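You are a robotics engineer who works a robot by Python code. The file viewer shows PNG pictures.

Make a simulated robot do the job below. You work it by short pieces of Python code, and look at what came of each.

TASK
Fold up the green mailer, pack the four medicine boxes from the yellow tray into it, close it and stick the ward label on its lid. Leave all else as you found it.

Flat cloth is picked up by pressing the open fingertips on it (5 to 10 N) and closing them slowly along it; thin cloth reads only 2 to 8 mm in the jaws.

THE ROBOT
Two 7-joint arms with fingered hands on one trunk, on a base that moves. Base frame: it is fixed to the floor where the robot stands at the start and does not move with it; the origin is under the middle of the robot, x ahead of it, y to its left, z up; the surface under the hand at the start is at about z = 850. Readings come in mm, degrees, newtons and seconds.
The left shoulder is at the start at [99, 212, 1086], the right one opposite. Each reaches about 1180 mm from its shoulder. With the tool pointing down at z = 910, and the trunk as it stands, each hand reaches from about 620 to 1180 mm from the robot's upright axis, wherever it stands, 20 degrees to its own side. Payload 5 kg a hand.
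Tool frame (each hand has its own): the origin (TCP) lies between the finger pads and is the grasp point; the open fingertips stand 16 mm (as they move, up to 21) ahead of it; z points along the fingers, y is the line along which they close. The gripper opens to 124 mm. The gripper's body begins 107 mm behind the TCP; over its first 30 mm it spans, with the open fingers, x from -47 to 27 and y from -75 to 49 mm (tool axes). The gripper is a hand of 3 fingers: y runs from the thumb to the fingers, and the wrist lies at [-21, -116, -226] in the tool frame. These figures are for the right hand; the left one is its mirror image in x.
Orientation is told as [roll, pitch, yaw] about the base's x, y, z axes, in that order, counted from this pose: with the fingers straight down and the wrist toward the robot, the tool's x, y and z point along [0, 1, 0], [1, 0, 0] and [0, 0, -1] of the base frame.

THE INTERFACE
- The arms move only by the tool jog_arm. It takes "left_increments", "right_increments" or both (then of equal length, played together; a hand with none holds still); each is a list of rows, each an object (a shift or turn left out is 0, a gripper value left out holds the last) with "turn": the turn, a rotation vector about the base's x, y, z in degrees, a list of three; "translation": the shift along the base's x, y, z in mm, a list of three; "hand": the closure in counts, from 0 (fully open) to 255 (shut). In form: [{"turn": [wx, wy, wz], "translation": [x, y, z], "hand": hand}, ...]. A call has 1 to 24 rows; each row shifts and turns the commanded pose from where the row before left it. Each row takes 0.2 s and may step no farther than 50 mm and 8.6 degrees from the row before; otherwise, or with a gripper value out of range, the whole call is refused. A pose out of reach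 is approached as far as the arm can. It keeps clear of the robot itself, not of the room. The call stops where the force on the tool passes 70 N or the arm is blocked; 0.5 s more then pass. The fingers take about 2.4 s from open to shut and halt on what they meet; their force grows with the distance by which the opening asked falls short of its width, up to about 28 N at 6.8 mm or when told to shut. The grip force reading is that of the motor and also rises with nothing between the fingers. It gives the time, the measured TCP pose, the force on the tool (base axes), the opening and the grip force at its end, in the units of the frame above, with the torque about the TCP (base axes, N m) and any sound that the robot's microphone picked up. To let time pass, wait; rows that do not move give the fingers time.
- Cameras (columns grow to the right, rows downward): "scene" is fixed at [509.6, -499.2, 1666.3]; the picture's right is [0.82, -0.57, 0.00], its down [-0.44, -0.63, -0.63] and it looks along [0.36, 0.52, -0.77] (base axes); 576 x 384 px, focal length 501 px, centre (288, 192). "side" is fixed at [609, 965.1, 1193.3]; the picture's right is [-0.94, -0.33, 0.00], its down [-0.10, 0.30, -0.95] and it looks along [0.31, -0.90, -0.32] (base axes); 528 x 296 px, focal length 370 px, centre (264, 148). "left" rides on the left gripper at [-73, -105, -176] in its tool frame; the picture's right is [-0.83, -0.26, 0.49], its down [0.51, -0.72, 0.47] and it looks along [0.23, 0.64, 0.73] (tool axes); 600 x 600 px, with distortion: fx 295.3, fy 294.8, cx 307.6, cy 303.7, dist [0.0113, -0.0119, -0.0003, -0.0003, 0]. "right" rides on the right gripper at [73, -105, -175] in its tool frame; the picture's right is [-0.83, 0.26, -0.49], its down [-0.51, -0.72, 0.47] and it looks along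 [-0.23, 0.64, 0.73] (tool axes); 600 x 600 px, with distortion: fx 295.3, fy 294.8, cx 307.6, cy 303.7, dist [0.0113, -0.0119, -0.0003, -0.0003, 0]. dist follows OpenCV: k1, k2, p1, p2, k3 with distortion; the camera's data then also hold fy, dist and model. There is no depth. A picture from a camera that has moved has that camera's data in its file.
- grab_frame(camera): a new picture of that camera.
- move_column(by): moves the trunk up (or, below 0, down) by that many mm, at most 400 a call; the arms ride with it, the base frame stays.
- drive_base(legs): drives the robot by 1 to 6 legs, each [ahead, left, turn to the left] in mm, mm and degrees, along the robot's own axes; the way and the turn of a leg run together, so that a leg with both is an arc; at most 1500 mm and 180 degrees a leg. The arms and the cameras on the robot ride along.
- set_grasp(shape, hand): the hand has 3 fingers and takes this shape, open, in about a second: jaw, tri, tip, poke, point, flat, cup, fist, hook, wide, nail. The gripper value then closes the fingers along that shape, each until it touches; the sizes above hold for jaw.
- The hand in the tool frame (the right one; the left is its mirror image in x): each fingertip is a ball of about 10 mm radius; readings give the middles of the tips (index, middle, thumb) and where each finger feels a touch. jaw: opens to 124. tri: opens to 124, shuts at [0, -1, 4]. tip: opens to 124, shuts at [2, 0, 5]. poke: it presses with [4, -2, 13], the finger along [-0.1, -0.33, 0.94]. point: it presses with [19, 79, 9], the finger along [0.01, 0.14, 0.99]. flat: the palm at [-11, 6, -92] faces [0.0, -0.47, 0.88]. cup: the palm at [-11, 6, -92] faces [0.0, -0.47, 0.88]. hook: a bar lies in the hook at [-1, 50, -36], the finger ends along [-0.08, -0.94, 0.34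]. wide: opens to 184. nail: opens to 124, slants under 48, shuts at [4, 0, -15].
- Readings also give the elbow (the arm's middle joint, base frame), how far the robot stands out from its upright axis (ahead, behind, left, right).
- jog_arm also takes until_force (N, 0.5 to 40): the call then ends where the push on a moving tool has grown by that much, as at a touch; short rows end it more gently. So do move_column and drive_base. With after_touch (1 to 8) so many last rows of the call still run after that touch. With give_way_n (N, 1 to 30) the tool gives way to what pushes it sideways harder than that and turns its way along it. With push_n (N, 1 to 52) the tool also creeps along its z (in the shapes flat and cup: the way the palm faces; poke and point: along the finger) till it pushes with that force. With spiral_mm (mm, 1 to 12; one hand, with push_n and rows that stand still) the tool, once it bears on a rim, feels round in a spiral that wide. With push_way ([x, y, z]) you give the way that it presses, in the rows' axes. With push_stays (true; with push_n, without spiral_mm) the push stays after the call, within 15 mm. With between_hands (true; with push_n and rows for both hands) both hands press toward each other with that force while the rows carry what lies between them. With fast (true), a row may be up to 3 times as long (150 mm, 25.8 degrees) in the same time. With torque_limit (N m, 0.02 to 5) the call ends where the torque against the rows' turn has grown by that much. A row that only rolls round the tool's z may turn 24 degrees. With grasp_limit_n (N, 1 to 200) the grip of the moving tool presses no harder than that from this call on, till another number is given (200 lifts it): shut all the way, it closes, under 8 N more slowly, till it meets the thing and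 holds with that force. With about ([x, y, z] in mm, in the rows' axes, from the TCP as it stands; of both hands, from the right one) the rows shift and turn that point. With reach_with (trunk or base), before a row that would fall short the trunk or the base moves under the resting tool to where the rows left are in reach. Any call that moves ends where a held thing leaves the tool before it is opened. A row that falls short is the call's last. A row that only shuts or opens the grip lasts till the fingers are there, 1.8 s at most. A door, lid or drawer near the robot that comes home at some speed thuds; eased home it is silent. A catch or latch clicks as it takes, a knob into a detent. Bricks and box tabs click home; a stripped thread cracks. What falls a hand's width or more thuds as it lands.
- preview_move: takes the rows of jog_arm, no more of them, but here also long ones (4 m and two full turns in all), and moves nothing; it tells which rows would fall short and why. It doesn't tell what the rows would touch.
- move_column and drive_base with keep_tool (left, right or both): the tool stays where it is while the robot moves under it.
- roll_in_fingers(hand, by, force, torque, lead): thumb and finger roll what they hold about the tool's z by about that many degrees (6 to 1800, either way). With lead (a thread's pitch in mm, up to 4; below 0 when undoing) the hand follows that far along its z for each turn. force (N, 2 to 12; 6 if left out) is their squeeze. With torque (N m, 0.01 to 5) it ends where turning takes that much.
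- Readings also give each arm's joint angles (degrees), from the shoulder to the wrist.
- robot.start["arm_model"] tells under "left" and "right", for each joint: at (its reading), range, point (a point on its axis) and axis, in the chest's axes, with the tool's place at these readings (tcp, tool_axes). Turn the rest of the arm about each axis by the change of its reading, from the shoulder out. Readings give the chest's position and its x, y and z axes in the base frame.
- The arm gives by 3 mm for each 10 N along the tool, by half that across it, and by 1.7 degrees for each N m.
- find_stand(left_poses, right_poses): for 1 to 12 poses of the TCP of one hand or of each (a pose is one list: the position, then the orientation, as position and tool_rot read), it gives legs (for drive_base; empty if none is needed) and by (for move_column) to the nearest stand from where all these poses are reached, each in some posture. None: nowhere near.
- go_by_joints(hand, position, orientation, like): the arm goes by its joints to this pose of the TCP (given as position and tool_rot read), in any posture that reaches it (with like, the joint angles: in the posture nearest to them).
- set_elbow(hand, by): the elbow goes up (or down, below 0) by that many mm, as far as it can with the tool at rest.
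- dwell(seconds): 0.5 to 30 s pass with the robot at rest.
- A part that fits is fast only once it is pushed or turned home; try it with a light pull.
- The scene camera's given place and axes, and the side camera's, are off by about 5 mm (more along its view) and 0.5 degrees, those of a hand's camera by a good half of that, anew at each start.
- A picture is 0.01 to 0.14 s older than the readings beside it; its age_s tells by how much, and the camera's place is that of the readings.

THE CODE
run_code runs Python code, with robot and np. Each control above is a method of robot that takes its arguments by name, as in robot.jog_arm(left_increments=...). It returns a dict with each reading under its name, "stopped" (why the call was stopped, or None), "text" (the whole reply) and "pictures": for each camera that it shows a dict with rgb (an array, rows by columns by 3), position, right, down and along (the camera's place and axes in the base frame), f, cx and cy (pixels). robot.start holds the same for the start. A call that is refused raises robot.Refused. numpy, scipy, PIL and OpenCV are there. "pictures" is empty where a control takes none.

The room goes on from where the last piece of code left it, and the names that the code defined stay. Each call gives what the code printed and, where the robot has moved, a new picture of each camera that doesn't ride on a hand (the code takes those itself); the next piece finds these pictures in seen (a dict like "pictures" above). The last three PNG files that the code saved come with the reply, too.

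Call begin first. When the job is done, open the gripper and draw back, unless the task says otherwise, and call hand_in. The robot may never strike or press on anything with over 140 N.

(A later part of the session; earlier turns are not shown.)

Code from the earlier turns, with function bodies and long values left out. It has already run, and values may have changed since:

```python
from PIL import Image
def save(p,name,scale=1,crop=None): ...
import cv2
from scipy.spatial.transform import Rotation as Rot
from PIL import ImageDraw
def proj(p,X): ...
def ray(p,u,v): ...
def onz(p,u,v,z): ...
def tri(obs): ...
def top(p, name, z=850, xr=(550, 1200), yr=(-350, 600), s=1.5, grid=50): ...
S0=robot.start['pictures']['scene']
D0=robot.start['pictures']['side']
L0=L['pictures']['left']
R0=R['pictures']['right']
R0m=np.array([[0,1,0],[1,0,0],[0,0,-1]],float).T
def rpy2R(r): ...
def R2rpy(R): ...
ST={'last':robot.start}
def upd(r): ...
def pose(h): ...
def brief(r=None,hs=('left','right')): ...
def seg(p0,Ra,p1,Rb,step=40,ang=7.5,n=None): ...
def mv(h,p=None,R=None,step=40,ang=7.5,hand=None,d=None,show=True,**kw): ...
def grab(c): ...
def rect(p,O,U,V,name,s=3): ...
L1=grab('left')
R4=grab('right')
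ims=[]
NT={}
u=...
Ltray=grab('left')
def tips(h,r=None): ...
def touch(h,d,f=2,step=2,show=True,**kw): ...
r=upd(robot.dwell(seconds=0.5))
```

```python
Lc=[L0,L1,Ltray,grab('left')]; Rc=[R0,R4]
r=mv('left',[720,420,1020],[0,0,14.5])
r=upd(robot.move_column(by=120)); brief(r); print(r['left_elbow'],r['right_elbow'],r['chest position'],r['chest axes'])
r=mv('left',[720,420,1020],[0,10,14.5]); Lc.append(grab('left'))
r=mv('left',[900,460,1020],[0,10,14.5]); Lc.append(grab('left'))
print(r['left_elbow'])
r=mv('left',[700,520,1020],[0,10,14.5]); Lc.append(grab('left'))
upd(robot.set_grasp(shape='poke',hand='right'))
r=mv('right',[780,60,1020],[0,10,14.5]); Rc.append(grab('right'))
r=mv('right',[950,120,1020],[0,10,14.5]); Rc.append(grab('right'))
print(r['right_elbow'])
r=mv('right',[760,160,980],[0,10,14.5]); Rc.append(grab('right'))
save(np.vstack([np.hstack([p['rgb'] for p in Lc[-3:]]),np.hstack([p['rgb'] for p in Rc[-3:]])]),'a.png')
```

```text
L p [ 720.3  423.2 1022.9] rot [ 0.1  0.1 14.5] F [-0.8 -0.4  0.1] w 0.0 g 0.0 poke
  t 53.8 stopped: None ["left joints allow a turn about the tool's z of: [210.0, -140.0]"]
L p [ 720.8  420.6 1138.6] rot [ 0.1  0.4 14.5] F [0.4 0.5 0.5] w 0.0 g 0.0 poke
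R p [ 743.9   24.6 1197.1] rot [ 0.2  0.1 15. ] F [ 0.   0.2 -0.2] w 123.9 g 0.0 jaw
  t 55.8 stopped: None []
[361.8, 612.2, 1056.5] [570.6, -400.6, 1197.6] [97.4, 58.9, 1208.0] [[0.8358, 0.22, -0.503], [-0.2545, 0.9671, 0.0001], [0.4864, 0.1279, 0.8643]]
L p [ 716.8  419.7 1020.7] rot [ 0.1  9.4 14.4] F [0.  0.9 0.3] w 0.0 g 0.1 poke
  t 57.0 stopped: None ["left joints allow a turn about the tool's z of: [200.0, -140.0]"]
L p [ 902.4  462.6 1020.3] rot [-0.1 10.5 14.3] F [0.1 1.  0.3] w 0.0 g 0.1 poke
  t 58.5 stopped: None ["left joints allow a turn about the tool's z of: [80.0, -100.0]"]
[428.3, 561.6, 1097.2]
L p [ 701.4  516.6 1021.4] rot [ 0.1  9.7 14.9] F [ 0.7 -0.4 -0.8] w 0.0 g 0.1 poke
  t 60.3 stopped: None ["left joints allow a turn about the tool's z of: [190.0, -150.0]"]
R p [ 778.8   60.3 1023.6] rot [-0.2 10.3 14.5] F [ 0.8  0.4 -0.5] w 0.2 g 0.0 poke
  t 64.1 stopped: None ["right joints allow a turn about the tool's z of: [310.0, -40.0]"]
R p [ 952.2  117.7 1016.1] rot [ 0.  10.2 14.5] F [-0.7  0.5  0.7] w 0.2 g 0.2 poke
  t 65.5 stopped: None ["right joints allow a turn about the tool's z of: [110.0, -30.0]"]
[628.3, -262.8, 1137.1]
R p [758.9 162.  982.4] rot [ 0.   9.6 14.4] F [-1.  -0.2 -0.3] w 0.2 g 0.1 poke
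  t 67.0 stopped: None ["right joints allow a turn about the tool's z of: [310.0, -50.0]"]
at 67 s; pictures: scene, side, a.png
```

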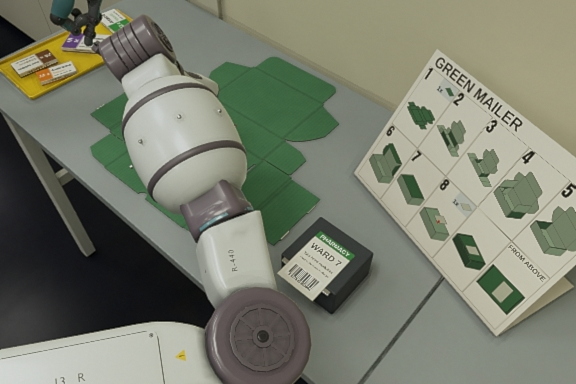

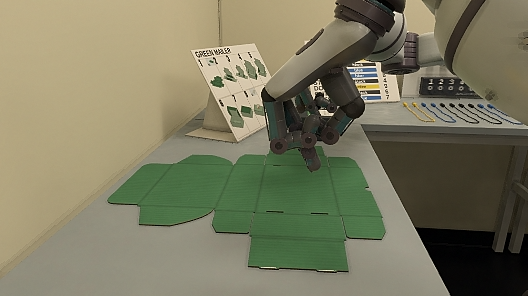

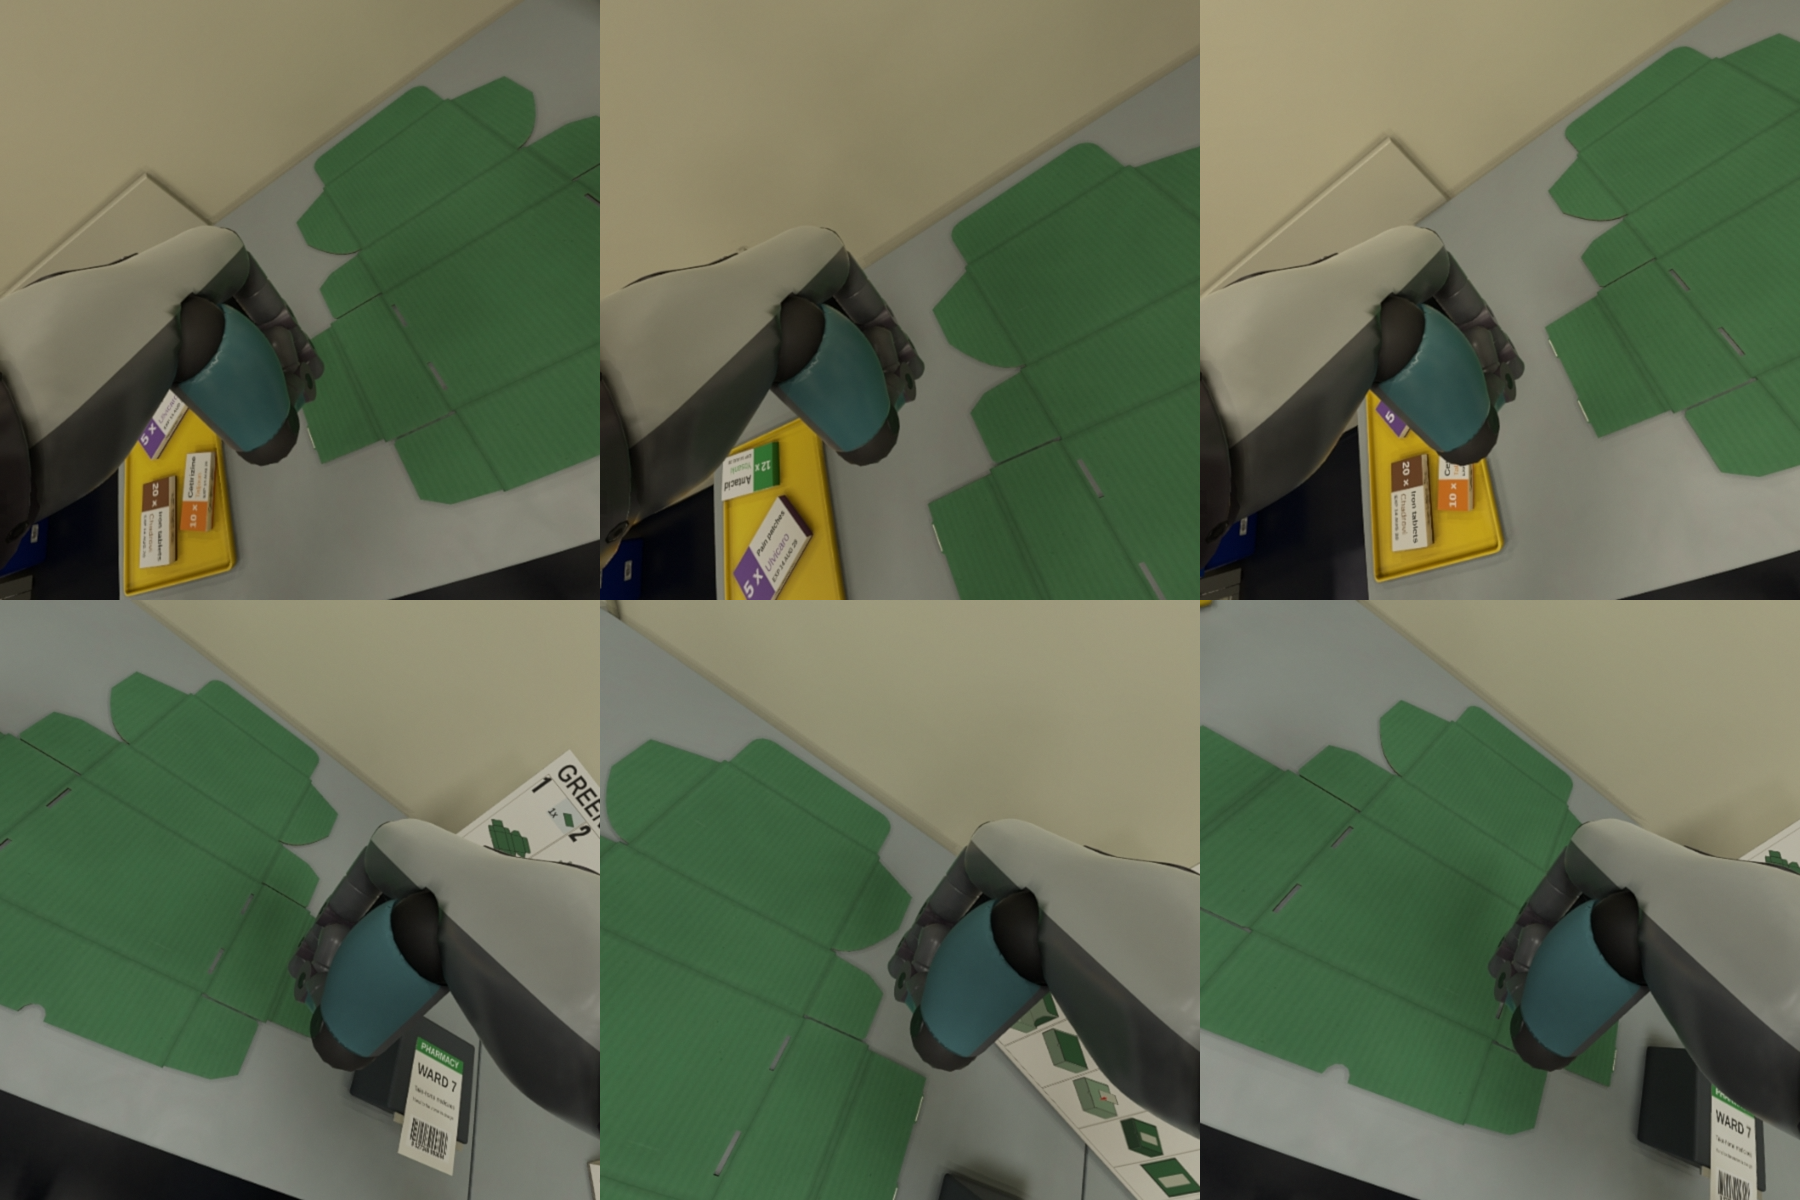

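```python
BF={'o':np.array([787.,238.,850.]),'yaw':14.5}
def Bm(): return Rot.from_euler('z',BF['yaw'],degrees=True).as_matrix()
def W(a,b=None,z=None):
    v=np.array(a,float) if b is None else np.array([a,b,z],float)
    return BF['o']+v@Bm().T
def toB(X): return (np.array(X,float)-BF['o'])@Bm()
def topB(p,name,z=3.3,ar=(-200,420),br=(-320,320),s=2,grid=20,lab=True):
    Wd=int((br[1]-br[0])*s);H=int((ar[1]-ar[0])*s)
    Bb,Aa=np.meshgrid(br[1]-np.arange(Wd)/s,ar[1]-np.arange(H)/s)
    u=proj(p,W(np.stack([Aa.ravel(),Bb.ravel(),np.full(Aa.size,z)],-1))).astype(np.float32)
    out=cv2.remap(np.array(p['rgb'],np.uint8),u[:,0].reshape(H,Wd),u[:,1].reshape(H,Wd),cv2.INTER_CUBIC)
    im=Image.fromarray(np.clip(out*1.35,0,255).astype(np.uint8)); dr=ImageDraw.Draw(im,'RGBA')
    if grid:
        for x in range(int(np.ceil(ar[0]/grid)*grid),ar[1]+1,grid):
            v=(ar[1]-x)*s; dr.line([(0,v),(Wd,v)],fill=(255,255,255,70 if x%100==0 else 28)); dr.text((2,v),str(x),fill=(255,0,0))
        for y in range(int(np.ceil(br[0]/grid)*grid),br[1]+1,grid):
            uu=(br[1]-y)*s; dr.line([(uu,0),(uu,H)],fill=(255,255,255,70 if y%100==0 else 28)); dr.text((uu+2,2),str(y),fill=(255,0,0))
    if name: im.save(name)
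    return out
topB(Lc[-1],'a.png'); topB(Rc[-3],'b.png'); topB(Rc[-2],'c.png')
```

```text
at 67 s; pictures: a.png, b.png, c.png
```

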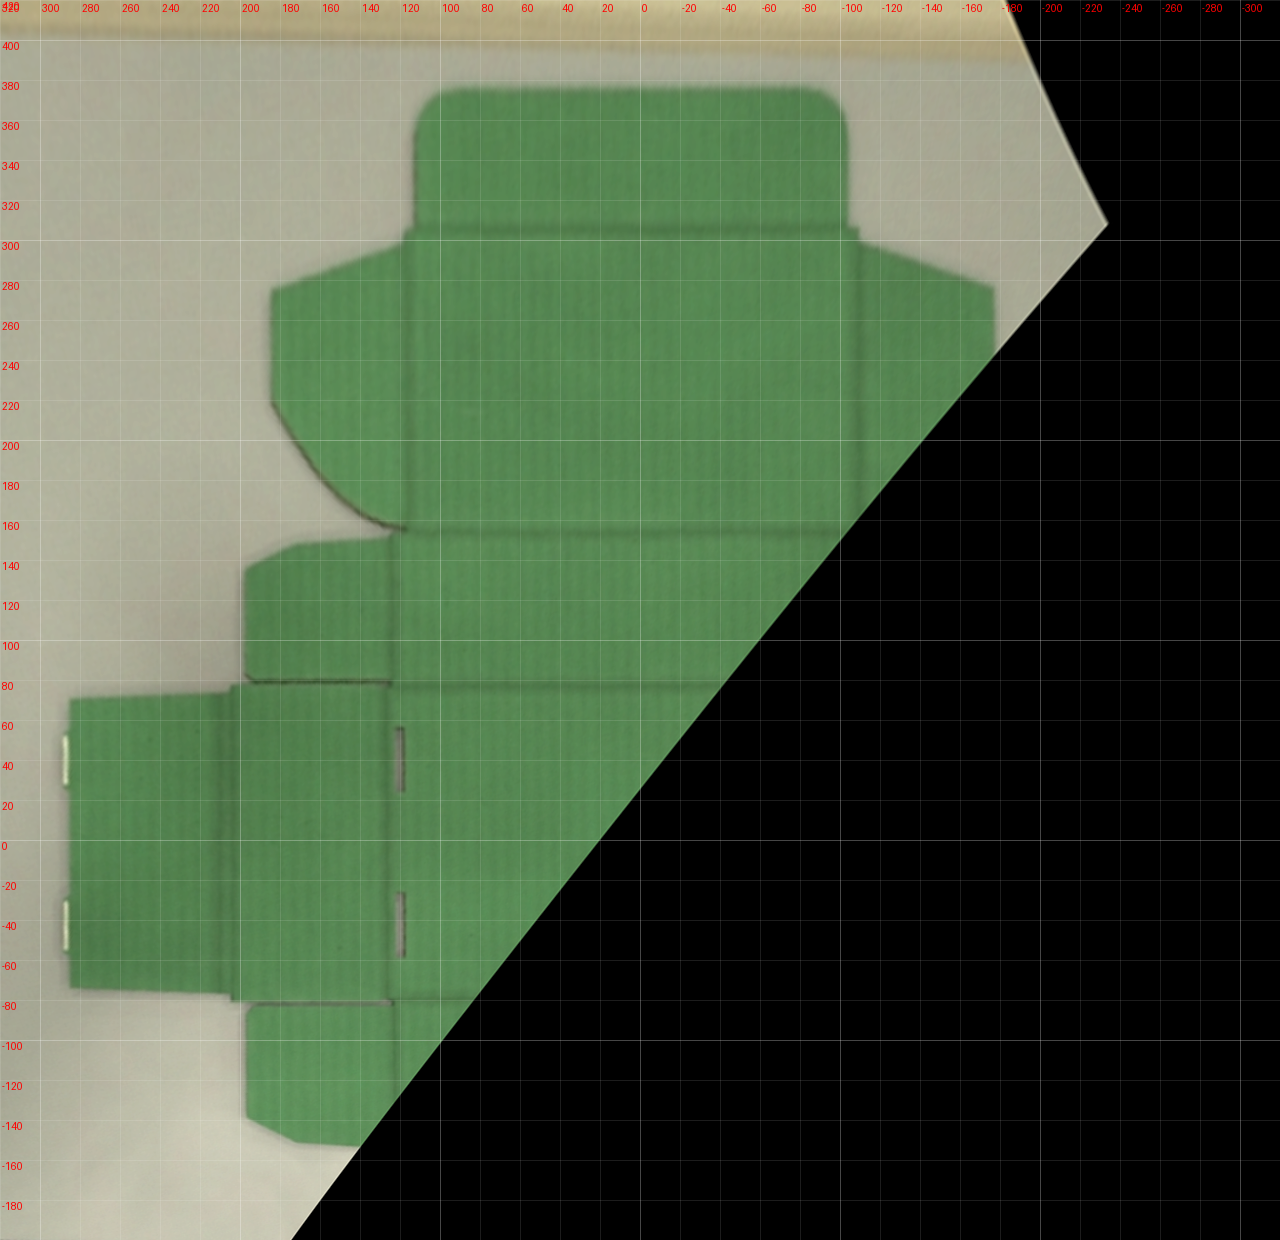

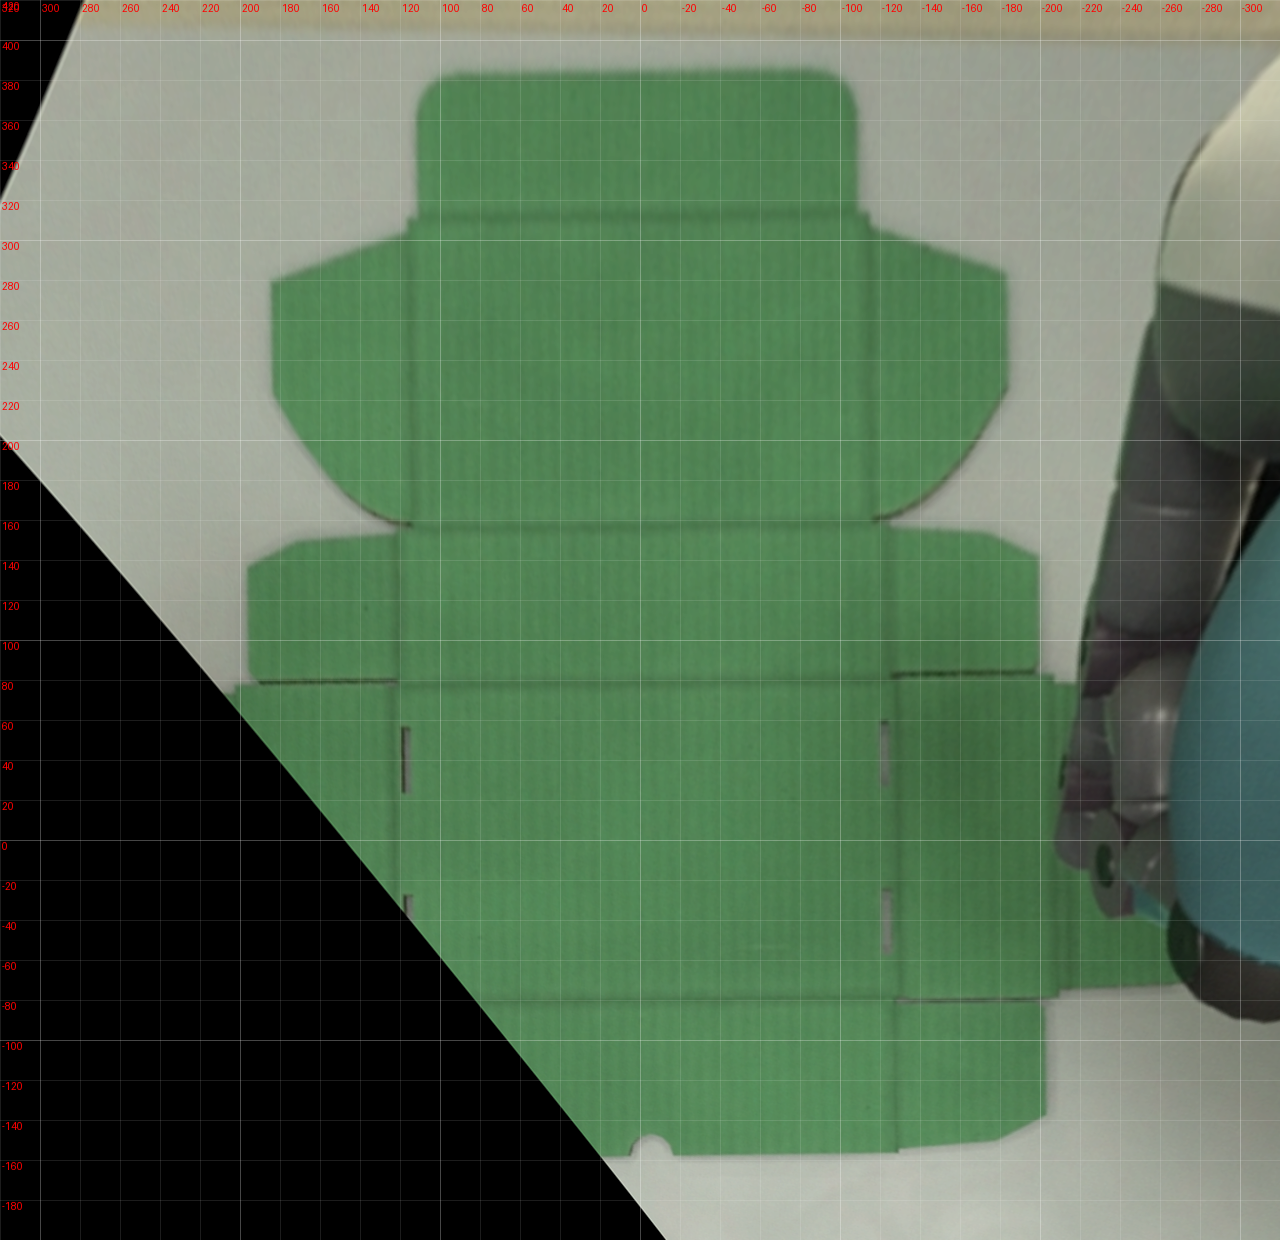

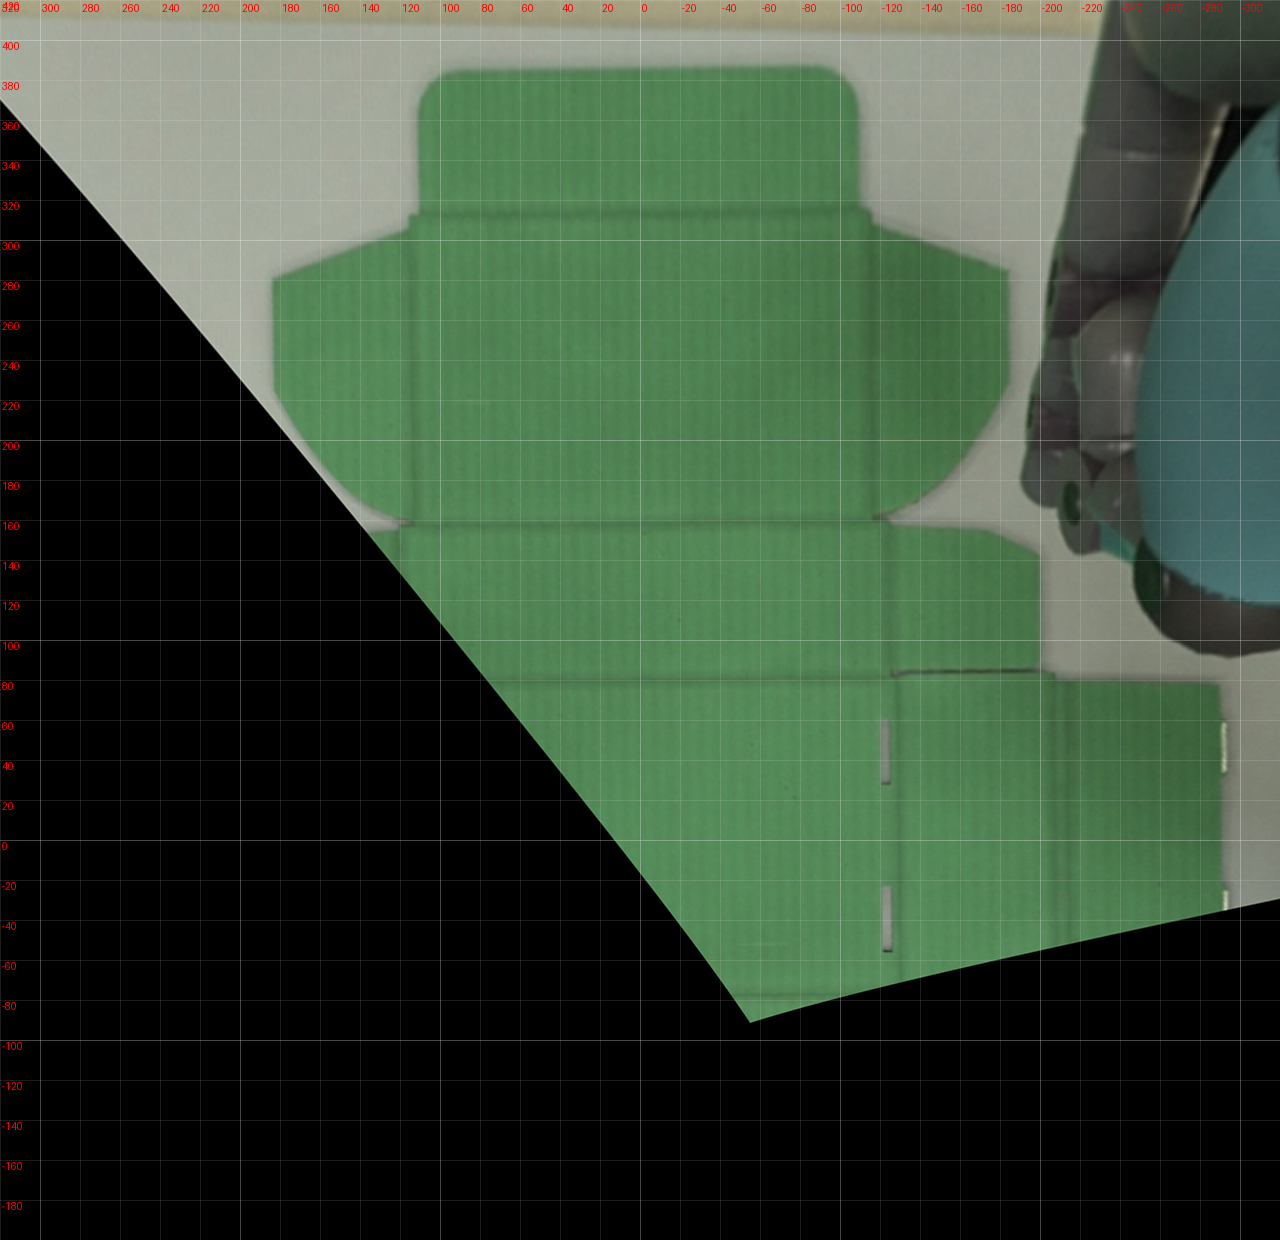

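```python
from scipy.optimize import least_squares
from scipy.ndimage import map_coordinates, gaussian_filter
def mir(P): return [(a,-b) for a,b in P]
earF=[(-81.5,124.5),(-81.5,195),(-86,199.5),(-139,199.5),(-151,175),(-154,124.5)]
earB=[(-a,b) for a,b in earF]
flap=[(306,114.5),(283,184),(227,184),(200,167),(180,152),(168,138),(162,125),(160,114.5)]
PAN={'base':[(-79.5,-127.5),(-79.5,127.5),(79.5,127.5),(79.5,-127.5)],
 'front':[(-79.5,-124.5),(-79.5,124.5),(-157,124.5),(-157,-124.5)],
 'back':[(79.5,-124.5),(79.5,124.5),(158,124.5),(158,-124.5)],
 'lid':[(158,-114.5),(158,114.5),(314,114.5),(314,-114.5)],
 'tuck':[(314,-110),(314,110),(364,110),(379.5,103.5),(386,88),(386,-88),(379.5,-103.5),(364,-110)],
 'eFL':earF,'eFR':mir(earF),'eBL':earB,'eBR':mir(earB),'fL':flap,'fR':mir(flap)}
for s_,n_ in ((1,'L'),(-1,'R')):
    PAN['o'+n_]=[(-80,s_*127.5),(80,s_*127.5),(80,s_*206.5),(-80,s_*206.5)]
    PAN['s'+n_]=[(-76,s_*206.5),(76,s_*206.5),(76,s_*213.5),(-76,s_*213.5)]
    PAN['i'+n_]=[(-76,s_*213.5),(76,s_*213.5),(73,s_*289.5),(-73,s_*289.5)]
half=[((-157,20),(-157,120)),((-154,128),(-151,172)),((-150,177),(-140,197)),((-135,199.5),(-90,199.5)),
 ((-76,216),(-73,286)),((-20,289.5),(20,289.5)),((73,286),(76,216)),((90,199.5),(135,199.5)),((140,197),(150,177)),((151,172),(153,145)),
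 ((230,184),(280,184)),((284,181),(304,120)),((320,110),(360,110)),((386,85),(386,2))]
EDG=half+[((q[0],-q[1]),(p_[0],-p_[1])) for p_,q in half]
def corr(p,c):
    q=dict(p); M=np.stack([p['right'],p['down'],p['along']],1).astype(float)
    q['position']=np.array(p['position'])+M@c[:3]; M2=M@Rot.from_rotvec(c[3:6],degrees=True).as_matrix()
    q['right'],q['down'],q['along']=M2.T; return q
def chroma(p):
    im=np.array(p['rgb'],float); return gaussian_filter((im[...,1]-(im[...,0]+im[...,2])/2)/(im.sum(2)/3+10),0.6)
views=[('scene',S0),('side',D0)]+[('left',p) for p in Lc]+[('right',p) for p in Rc]
CH=[chroma(p) for _,p in views]
names=['scene','side','left','right']
# edge offsets per half edge as free params
x=np.zeros(3+24+len(half)); x[:3]=[787,238,14.7]; x[3:6]=[0,0,0]
SP=[]
for k,(p_,q) in enumerate(EDG):
    p_=np.array(p_,float);q=np.array(q,float);n=max(2,int(np.linalg.norm(q-p_)/8)); t=(q-p_)/np.linalg.norm(q-p_); nn=np.array([-t[1],t[0]])
    for f in np.linspace(0,1,n): SP.append((*(p_+f*(q-p_)),*nn,k%len(half)))
SP=np.array(SP)
def wp(x,extra=0):
    P=SP[:,:2]+SP[:,2:4]*(x[27:][SP[:,4].astype(int)]+extra)[:,None]
    c,s=np.cos(np.radians(x[2])),np.sin(np.radians(x[2]))
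    return np.stack([x[0]+c*P[:,0]-s*P[:,1],x[1]+s*P[:,0]+c*P[:,1],np.full(len(P),853.3)],1)
for it,rng in enumerate([25,12,6,4,3]):
    OB=[]
    for (nm,p),ch in zip(views,CH):
        q=corr(p,x[3+6*names.index(nm):][:6]); ts=np.linspace(-rng,rng,81)
        U=np.stack([proj(q,wp(x,t)) for t in ts],1)
        H,Wd=ch.shape; ok=(U[...,0].min(1)>1)&(U[...,0].max(1)<Wd-2)&(U[...,1].min(1)>1)&(U[...,1].max(1)<H-2)
        v=map_coordinates(ch,[U[...,1],U[...,0]],order=1)
        ins=v[:,0];out=v[:,-1]; ok&=(ins>0.22)&(out<0.14)
        idx=[];uu=[];ns=[]
        for i in np.where(ok)[0]:
            th=(ins[i]+out[i])/2; j=np.argmax(v[i]<th); f=(v[i,j-1]-th)/(v[i,j-1]-v[i,j]); u=U[i,j-1]+f*(U[i,j]-U[i,j-1])
            idx.append(i);uu.append(u)
        OB.append((np.array(idx,int),np.array(uu)))
    def res(x):
        R=[]
        Wp=wp(x); c,s=np.cos(np.radians(x[2])),np.sin(np.radians(x[2])); T=np.stack([c*SP[:,3]+s*SP[:,2],s*SP[:,3]-c*SP[:,2],0*SP[:,0]],1)
        for (nm,p),(idx,uu) in zip(views,OB):
            if len(idx)==0: continue
            q=corr(p,x[3+6*names.index(nm):][:6]); u=proj(q,Wp[idx]); t=proj(q,Wp[idx]+T[idx])-u; t/=np.linalg.norm(t,axis=1)[:,None]
            R.append(((uu-u)[:,0]*t[:,1]-(uu-u)[:,1]*t[:,0]))
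        pr=np.concatenate([np.array([6,6,10,.5,.5,.5])]*2+[np.array([3,3,4,.3,.3,.3])]*2)
        return np.concatenate(R+[x[3:27]/pr*1.0,x[27:]/2])
    sol=least_squares(res,x,loss='soft_l1',f_scale=0.7); x=sol.x
    print(it,[len(o[0]) for o in OB],np.median(np.abs(sol.fun)))
print(np.round(x[:3],2)); print(np.round(x[3:27].reshape(4,6),2)); print(np.round(x[27:],1))
```

```text
0 [158, 166, 103, 111, 69, 58, 102, 70, 91, 67, 110, 105, 77, 99] 0.2981141231391876
1 [168, 167, 109, 114, 72, 63, 104, 71, 95, 69, 114, 109, 81, 106] 0.2704426429046062
2 [168, 155, 115, 110, 72, 63, 107, 72, 96, 68, 114, 109, 81, 107] 0.2307097082560889
3 [163, 138, 112, 87, 64, 45, 104, 72, 96, 65, 88, 110, 79, 106] 0.1968784406986756
4 [116, 127, 80, 63, 45, 40, 74, 72, 96, 50, 70, 94, 51, 84] 0.18311713424988965
[795.59 233.96  15.08]
[[ 3.81  2.31  0.55 -0.28  0.64 -0.2 ]
 [-3.34 -5.54 10.63 -0.23 -0.32 -0.21]
 [ 1.51 -8.18 -3.09 -0.03 -0.2  -0.31]
 [ 4.1  -5.99  4.37 -0.21  0.22  0.1 ]]
[ 0.   0.3 -1.1 -2.2 -0.2 -3.1  0.6 -2.3 -0.6  1.  -0.8 -0.7 -0.3 -1.3]
at 67 s; pictures: none, as the robot has not moved
```

```python
r=mv('right',[800,20,1010],[0,0,75]); Rc.append(grab('right')); print(r['right_elbow'],r['right_joint angles'])
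r=mv('right',[860,60,1010],[0,0,104]); Rc.append(grab('right')); print(r['right_elbow'],r['right_joint angles'])
r=mv('right',[800,-60,1050],[0,0,40])
r=mv('left',[720,450,1010],[0,0,-45]); Lc.append(grab('left')); print(r['left_elbow'],r['left_joint angles'])
r=mv('left',[780,420,1010],[0,0,-75]); Lc.append(grab('left')); print(r['left_elbow'],r['left_joint angles'])
save(np.vstack([np.hstack([p['rgb'] for p in Lc[-2:]]),np.hstack([p['rgb'] for p in Rc[-2:]])]),'a.png')
views=[('scene',S0),('side',D0)]+[('left',p) for p in Lc]+[('right',p) for p in Rc]
CH=[chroma(p) for _,p in views]
def fitcal(x,rngs,wpr=3):
  for it,rng in enumerate(rngs):
    OB=[]
    for (nm,p),ch in zip(views,CH):
        q=corr(p,x[3+6*names.index(nm):][:6]); ts=np.linspace(-rng,rng,81)
        U=np.stack([proj(q,wp(x,t)) for t in ts],1)
        H,Wd=ch.shape; ok=(U[...,0].min(1)>1)&(U[...,0].max(1)<Wd-2)&(U[...,1].min(1)>1)&(U[...,1].max(1)<H-2)
        v=map_coordinates(ch,[U[...,1],U[...,0]],order=1)
        ins=v[:,0];out=v[:,-1]; ok&=(ins>0.22)&(out<0.14)
        idx=[];uu=[]
        for i in np.where(ok)[0]:
            th=(ins[i]+out[i])/2; j=np.argmax(v[i]<th); f=(v[i,j-1]-th)/(v[i,j-1]-v[i,j]); u=U[i,j-1]+f*(U[i,j]-U[i,j-1])
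            idx.append(i);uu.append(u)
        OB.append((np.array(idx,int),np.array(uu)))
    def res(x):
        R=[]
        Wp=wp(x); c,s=np.cos(np.radians(x[2])),np.sin(np.radians(x[2])); T=np.stack([c*SP[:,3]+s*SP[:,2],s*SP[:,3]-c*SP[:,2],0*SP[:,0]],1)
        for (nm,p),(idx,uu) in zip(views,OB):
            if len(idx)==0: continue
            q=corr(p,x[3+6*names.index(nm):][:6]); u=proj(q,Wp[idx]); t=proj(q,Wp[idx]+T[idx])-u; t/=np.linalg.norm(t,axis=1)[:,None]
            e=((uu-u)[:,0]*t[:,1]-(uu-u)[:,1]*t[:,0]); R.append(e/(1+(e/1.5)**2)**0.25)
        pr=np.concatenate([np.array([6,6,10,.5,.5,.5])]*2+[np.array([3,3,4,.3,.3,.3])]*2)
        return np.concatenate(R+[x[3:27]/pr*wpr,x[27:]/1])
    sol=least_squares(res,x); x=sol.x
    print(it,[len(o[0]) for o in OB],np.median(np.abs(sol.fun)))
  print(np.round(x[:3],2)); print(np.round(x[3:27].reshape(4,6),2)); print(np.round(x[27:],1))
  return x
x=fitcal(x,[20,12,8,6],2)
```

```text
R p [ 790.8   56.  1002.7] rot [ 1.1  2.7 58.8] F [-0.3  0.   0.3] w 0.2 g 0.1 poke
  t 69.1 stopped: None ['right hand out of reach, approached as far as the arm can: row 7 (row 7: joint 7 at its end (1 is at the shoulder); short by 6.0 mm and 3.0 degrees)', "right joints allow a turn about the tool's z of: [350.0, 0.0]"]
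[547.2, -429.9, 1157.2] [110.1, 55.8, -72.9, 107.8, -95.8, 65.9, -172.5]
R p [ 791.5   56.4 1003.4] rot [ 1.2  2.6 59.4] F [-0.3  0.1 -0.2] w 0.2 g 0.1 poke
  t 70.2 stopped: None ['right hand out of reach, approached as far as the arm can: row 1 (row 1: joint 7 at its end (1 is at the shoulder); short by 8.0 mm and 6.0 degrees)', "right joints allow a turn about the tool's z of: [350.0, 0.0]"]
[543.1, -438.3, 1217.0] [123.9, 56.9, -90.6, 107.6, -90.2, 57.5, -172.8]
R p [ 798.3  -62.1 1050.3] rot [-0.2 -0.5 40. ] F [-0.4  0.1  0.6] w 0.2 g 0.0 poke
  t 71.5 stopped: None ["right joints allow a turn about the tool's z of: [330.0, -10.0]"]
L p [ 719.5  452.1 1004.8] rot [  0.1   0.  -45.5] F [ 0.  -0.1 -0.2] w 0.0 g 0.0 poke
  t 73.8 stopped: None ["left joints allow a turn about the tool's z of: [150.0, -180.0]"]
[274.4, 666.8, 1031.8] [87.7, 46.1, -38.4, 98.2, 83.4, -83.4, -20.8]
L p [ 779.   419.5 1013.1] rot [  0.1   0.1 -74.9] F [ 0.7 -0.1  0. ] w 0.0 g 0.1 poke
  t 75.0 stopped: None ["left joints allow a turn about the tool's z of: [110.0, -220.0]"]
[372.6, 601.1, 1055.4] [96.4, 33.6, -42.0, 78.1, 92.4, -95.6, -51.7]
0 [166, 164, 104, 113, 71, 61, 101, 70, 92, 111, 133, 68, 112, 107, 77, 102, 112, 111] 0.3467902131757075
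1 [168, 167, 109, 114, 72, 63, 104, 71, 95, 109, 134, 68, 114, 109, 80, 106, 114, 113] 0.32865625660565567
2 [168, 167, 114, 117, 73, 62, 107, 72, 96, 109, 132, 68, 114, 109, 81, 107, 114, 113] 0.31953917557333794
3 [168, 147, 114, 100, 73, 63, 107, 72, 96, 108, 132, 68, 114, 109, 81, 107, 114, 113] 0.2897749716166862
[791.8  235.88  15.06]
[[ 1.88  3.31 -0.95 -0.28  0.54 -0.15]
 [-0.7  -3.91  6.93 -0.19 -0.28 -0.14]
 [-0.1  -4.48 -4.86 -0.05 -0.18 -0.27]
 [ 0.84 -3.63  1.81 -0.09  0.26  0.08]]
[ 0.   0.5 -0.7 -2.1 -0.  -2.8  0.5 -2.1 -0.4  0.9 -0.6 -0.3 -0.1 -0.9]
at 75 s; pictures: scene, side, a.png
```

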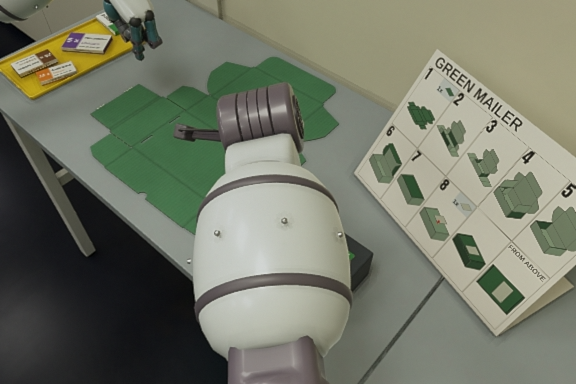

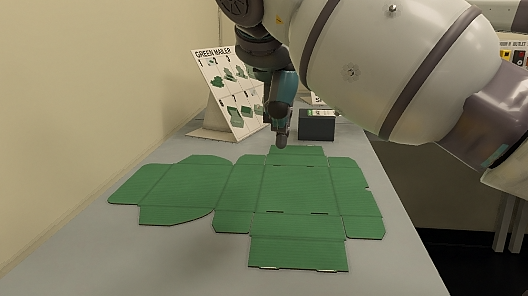

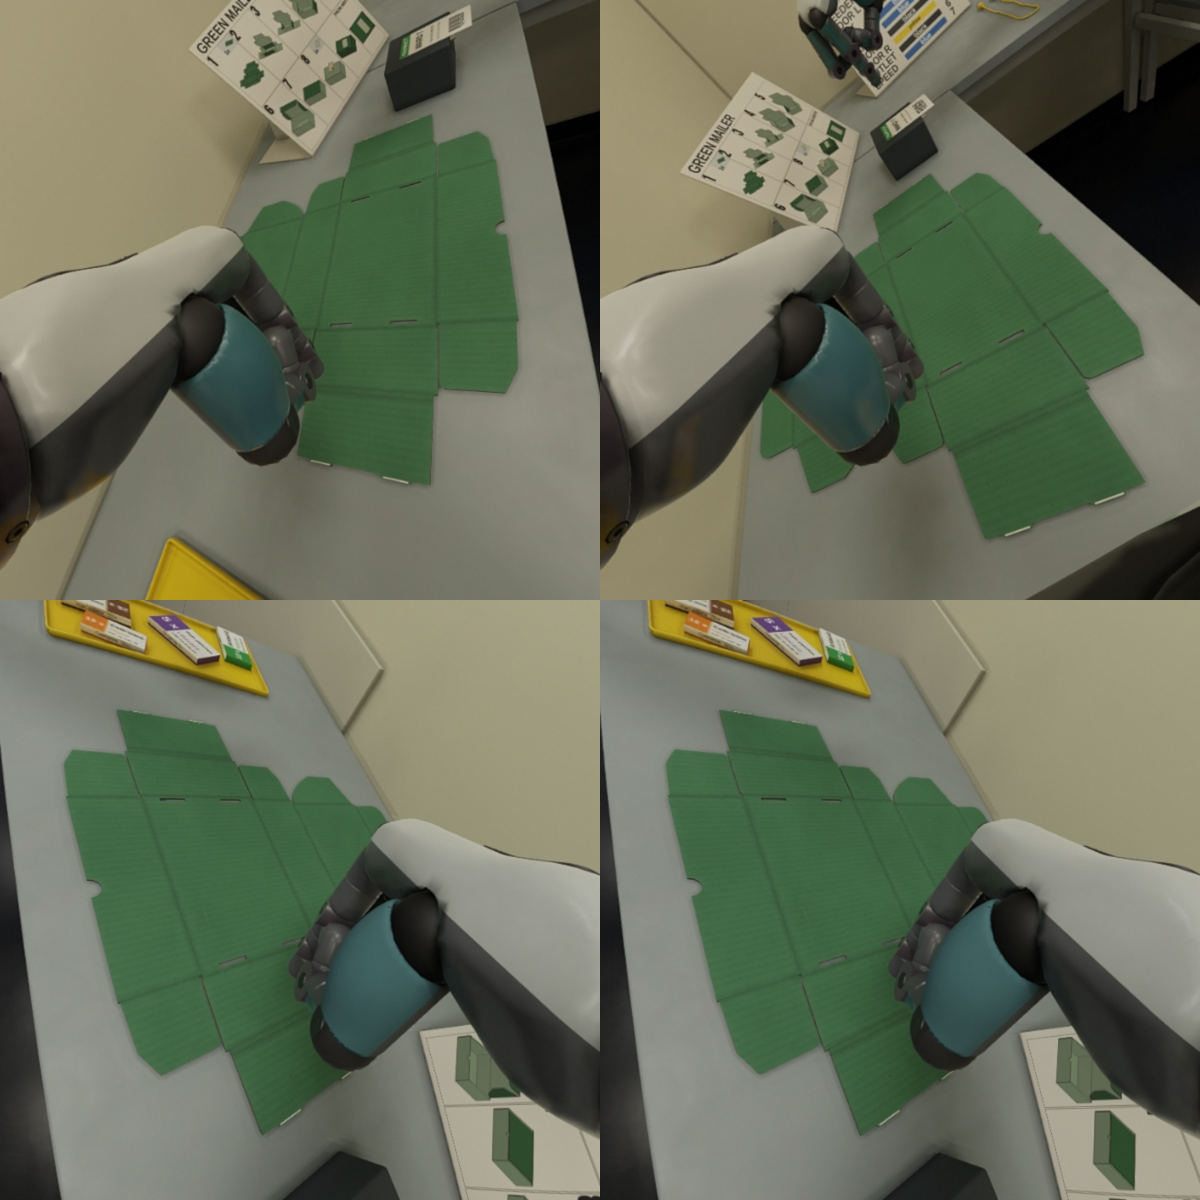

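```python
CAL={n:x[3+6*i:9+6*i].copy() for i,n in enumerate(names)}
BF={'o':np.array([x[0],x[1],850.]),'yaw':x[2]}; BF0=dict(BF)
def grab(c): return corr(robot.grab_frame(camera=c)['pictures'][c],CAL[c])
r=mv('left',[700,480,1050],[0,0,0])
r=mv('right',[700,-150,1230],[0,0,15])
print(r['right_joint angles'])
j=r['right_joint angles']; like=j[:4]+[j[4]+180,-j[5],j[6]+180]; print(like)
try:
    r=upd(robot.go_by_joints(hand='right',position=[700,-150,1230],orientation=[0,0,15],like=like)); brief(r); print(r['right_joint angles'])
except robot.Refused as e: print(e)
```

```text
L p [ 699.2  479.3 1049.3] rot [-0.1 -0.2  0.4] F [-0.4  0.7  0.3] w 0.0 g 0.0 poke
  t 77.5 stopped: None ["left joints allow a turn about the tool's z of: [190.0, -140.0]"]
R p [ 702.3 -150.4 1230. ] rot [ 0.2 -0.2 14.8] F [ 0.5 -0.4 -0.1] w 0.2 g 0.1 poke
  t 79.1 stopped: None ["right joints allow a turn about the tool's z of: [70.0, -30.0]"]
[144.6, 77.2, -80.8, 123.0, -94.0, 88.7, -134.3]
[144.6, 77.2, -80.8, 123.0, 86.0, -88.7, 45.69999999999999]
L p [ 699.4  479.4 1049.2] rot [ 0.1 -0.2  0.3] F [ 0.6  0.3 -0.1] w 0.0 g 0.1 poke
R p [ 700.7 -150.3 1230.7] rot [-0.1 -0.3 15.1] F [-0.7 -0.2  0.6] w 0.2 g 0.1 poke
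  t 85.2 stopped: None []
[143.4, 77.2, -79.6, 123.2, 85.9, -88.8, 45.5]
at 85 s; pictures: scene, side
```

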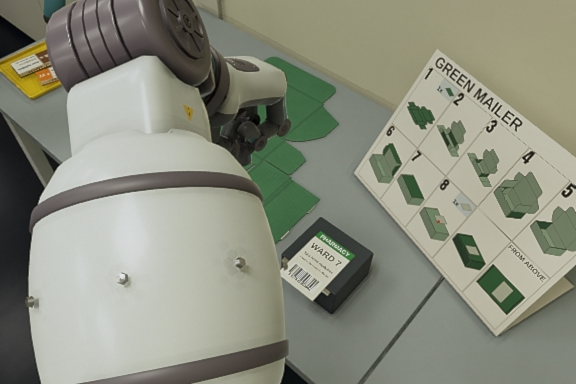

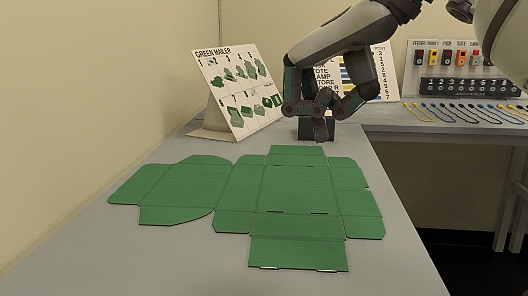

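```python
def RB(yaw=0,pitch=0,roll=0):
    return Bm()@Rot.from_euler('ZYX',[yaw,pitch,roll],degrees=True).as_matrix()@R0m
def place(h,P,R,pt,**kw):
    "put tool point pt (tool frame) at blank point P"
    return mv(h,W(P)-R@np.array(pt,float),R,**kw)
def tipsB(h): return np.round(toB(tips(h)),1)
def ftip(h,i=0): return np.array(ST['last'][h+'_fingertips'][i],float)
def rows_of(poses,step=40,ang=7.5):
    rows=[]
    for (p0,Ra),(p1,Rb) in zip(poses[:-1],poses[1:]): rows+=seg(np.array(p0,float),Ra,p1,Rb,step,ang)
    return rows
def FB(h): return np.round(np.array(ST['last'][h+'_ft_force'])@Bm(),1)
def st(h):
    r=ST['last']; ex=[l for l in r['text'].split('\n') if ('touch' in l or 'sound' in l or 'reach' in l or 'hear' in l or 'click' in l)]
    print(h[0].upper(),'tips',tipsB(h).tolist(),'F',FB(h),'w',r[h+'_width'],'g',r[h+'_grasp_force'],('STOP '+r['stopped'][:70]) if r['stopped'] else '',ex)
def run(h,rows,**kw):
    for i in range(0,len(rows),24):
        r=upd(robot.jog_arm(**{h+'_increments':rows[i:i+24]},**kw))
        if r['stopped']: break
    return r
def dB(h,d,step=20,**kw):
    d=Bm()@np.array(d,float); n=max(1,int(np.ceil(np.linalg.norm(d)/step)))
    r=run(h,[{'translation':list(map(float,d/n))} for _ in range(n)],**kw); st(h); return r
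def shape(h,s,v=None):
    if ST['last'][h+'_shape']!=s: upd(robot.set_grasp(shape=s,hand=h))
    if v is not None: upd(robot.jog_arm(**{h+'_increments':[{'hand':int(v)}]}))
# folding model
HG={'front':('base',(-79.5,0),(0,1,0)),'back':('base',(79.5,0),(0,-1,0)),'lid':('back',(158,0),(0,-1,0)),'tuck':('lid',(314,0),(0,-1,0))}
for s_,n_ in ((1,'L'),(-1,'R')):
    HG['eF'+n_]=('front',(0,s_*124.5),(s_,0,0)); HG['eB'+n_]=('back',(0,s_*124.5),(s_,0,0)); HG['f'+n_]=('lid',(0,s_*114.5),(s_,0,0))
    HG['o'+n_]=('base',(0,s_*127.5),(s_,0,0)); HG['s'+n_]=('o'+n_,(0,s_*206.5),(s_,0,0)); HG['i'+n_]=('s'+n_,(0,s_*213.5),(s_,0,0))
ANG={k:0. for k in HG}
def Tpan(n,A=None):
    A=A or ANG
    if n=='base': return np.eye(3),np.zeros(3)
    par,pt,ax=HG[n]; Rp,tp=Tpan(par,A); c=np.array([*pt,1.65]); Rl=Rot.from_rotvec(np.array(ax,float)*A[n],degrees=True).as_matrix()
    return Rp@Rl, Rp@(c-Rl@c)+tp
def ptB(n,a,b,z=1.65,A=None):
    R,t=Tpan(n,A); return R@np.array([a,b,z],float)+t
def overlay(p,name,s=2,A=None,crop=None,only=None,gain=1.3):
    im=Image.fromarray(np.clip(np.array(p['rgb'],float)*gain,0,255).astype(np.uint8)); im=im.resize((int(im.width*s),int(im.height*s)),Image.LANCZOS); dr=ImageDraw.Draw(im,'RGBA')
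    for n,P in PAN.items():
        if only is not None and n not in only: continue
        P3=np.array([ptB(n,a,b,1.65,A) for a,b in P+[P[0]]]); 
        Q=np.concatenate([np.linspace(P3[i],P3[i+1],6) for i in range(len(P3)-1)])
        u=(proj(p,W(Q))+0.5)*s
        for i in range(len(u)-1):
            if abs(u[i:i+2]).max()<4000: dr.line([tuple(u[i]),tuple(u[i+1])],fill=(255,60,60,170))
    if crop: im=im.crop([int(c*s) for c in crop])
    if name: im.save(name)
    return im
r=mv('right',[650,-50,1050],[0,0,15])
print(r['right_elbow'],r['right_joint angles'])
R=RB(-75); place('left',[10,70,45],R,ftip('left'))
place('left',[10,70,25],R,ftip('left'))
dB('left',[0,0,-20],step=1.5,until_force=8)
r=upd(robot.dwell(seconds=0.5)); print(r['text'])
overlay(grab('side'),'a.png',3); overlay(grab('right'),'b.png',2)
```

```text
R p [ 647.   -47.3 1047.7] rot [ 0.2  0.1 14.7] F [-0.1 -0.3 -0.2] w 0.2 g 0.1 poke
  t 86.9 stopped: None ["right joints allow a turn about the tool's z of: [100.0, -240.0]"]
[445.6, -530.8, 1233.6] [132.9, 72.9, -91.1, 139.7, 66.8, -80.1, 69.0]
L p [787.  310.2 899.2] rot [ -0.3   0.1 -60.1] F [-0.2 -0.5 -0.6] w 0.0 g 0.0 poke
  t 89.2 stopped: None ["left joints allow a turn about the tool's z of: [140.0, -190.0]"]
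L p [785.4 308.8 878.9] rot [  0.1   0.3 -59.9] F [-0.5  0.1 -0.8] w 0.0 g 0.0 poke
  t 89.9 stopped: None ["left joints allow a turn about the tool's z of: [140.0, -190.0]"]
L tips [[9.1, 68.2, 14.0], [24.9, 77.1, 75.5], [3.9, 72.9, 67.9]] F [ 0.7 -0.1  2. ] w 0.0 g 0.0 STOP stopped in row 13 (left hand): the force on the tool changed by as muc ['left_touch: [[-7.7, 6.1, 14.6], -, -]']
clock: 93.5
left_position: [786.4, 307.1, 868.1]
left_tool_rot: [0.2, 0.2, -59.9]
left_ft_force: [0.5, 0.7, 2.1]
left_mean force: [0.2, 0.08, 2.52]
left_wrist_torque: [-0.02, 0.03, -0.01]
left_width: 0.0
left_grasp_force: 0.0
left_shape: poke
left_fingertips: [[-4.5, 0.9, 4.2], [13.3, -3.8, -57.2], [-8.1, -5.2, -49.7]]
left_touch: [[-7.7, 5.9, 15.6], -, -]
left_joint angles: [85.4, 31.2, -48.8, 87.9, 78.5, -76.4, -33.2]
left_elbow: [351.6, 577.4, 978.3]
right_position: [647.2, -48.9, 1048.4]
right_tool_rot: [0.2, 0.1, 14.7]
right_ft_force: [0.0, -0.7, -0.1]
right_mean force: [-0.33, -0.13, -0.25]
right_wrist_torque: [0.01, -0.02, 0.02]
right_width: 0.2
right_grasp_force: 0.1
right_shape: poke
right_fingertips: [[4.5, 2.2, 4.3], [-13.3, -4.4, -57.3], [9.3, -4.0, -50.4]]
right_joint angles: [132.6, 73.0, -91.3, 139.7, 66.5, -79.8, 69.0]
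right_elbow: [446.0, -526.7, 1236.8]
trunk travel left (down, up): [-394.0, 169.0]
robot x, y, heading: [34.1, 45.3, 14.6]
stands out: [849.0, 273.0, 534.0, 734.0]
chest position: [96.1, 59.2, 1209.4]
chest axes: [[0.837, 0.2203, -0.501], [-0.2545, 0.9671, 0.0], [0.4845, 0.1275, 0.8655]]
at 93 s; pictures: scene, side, a.png, b.png
```

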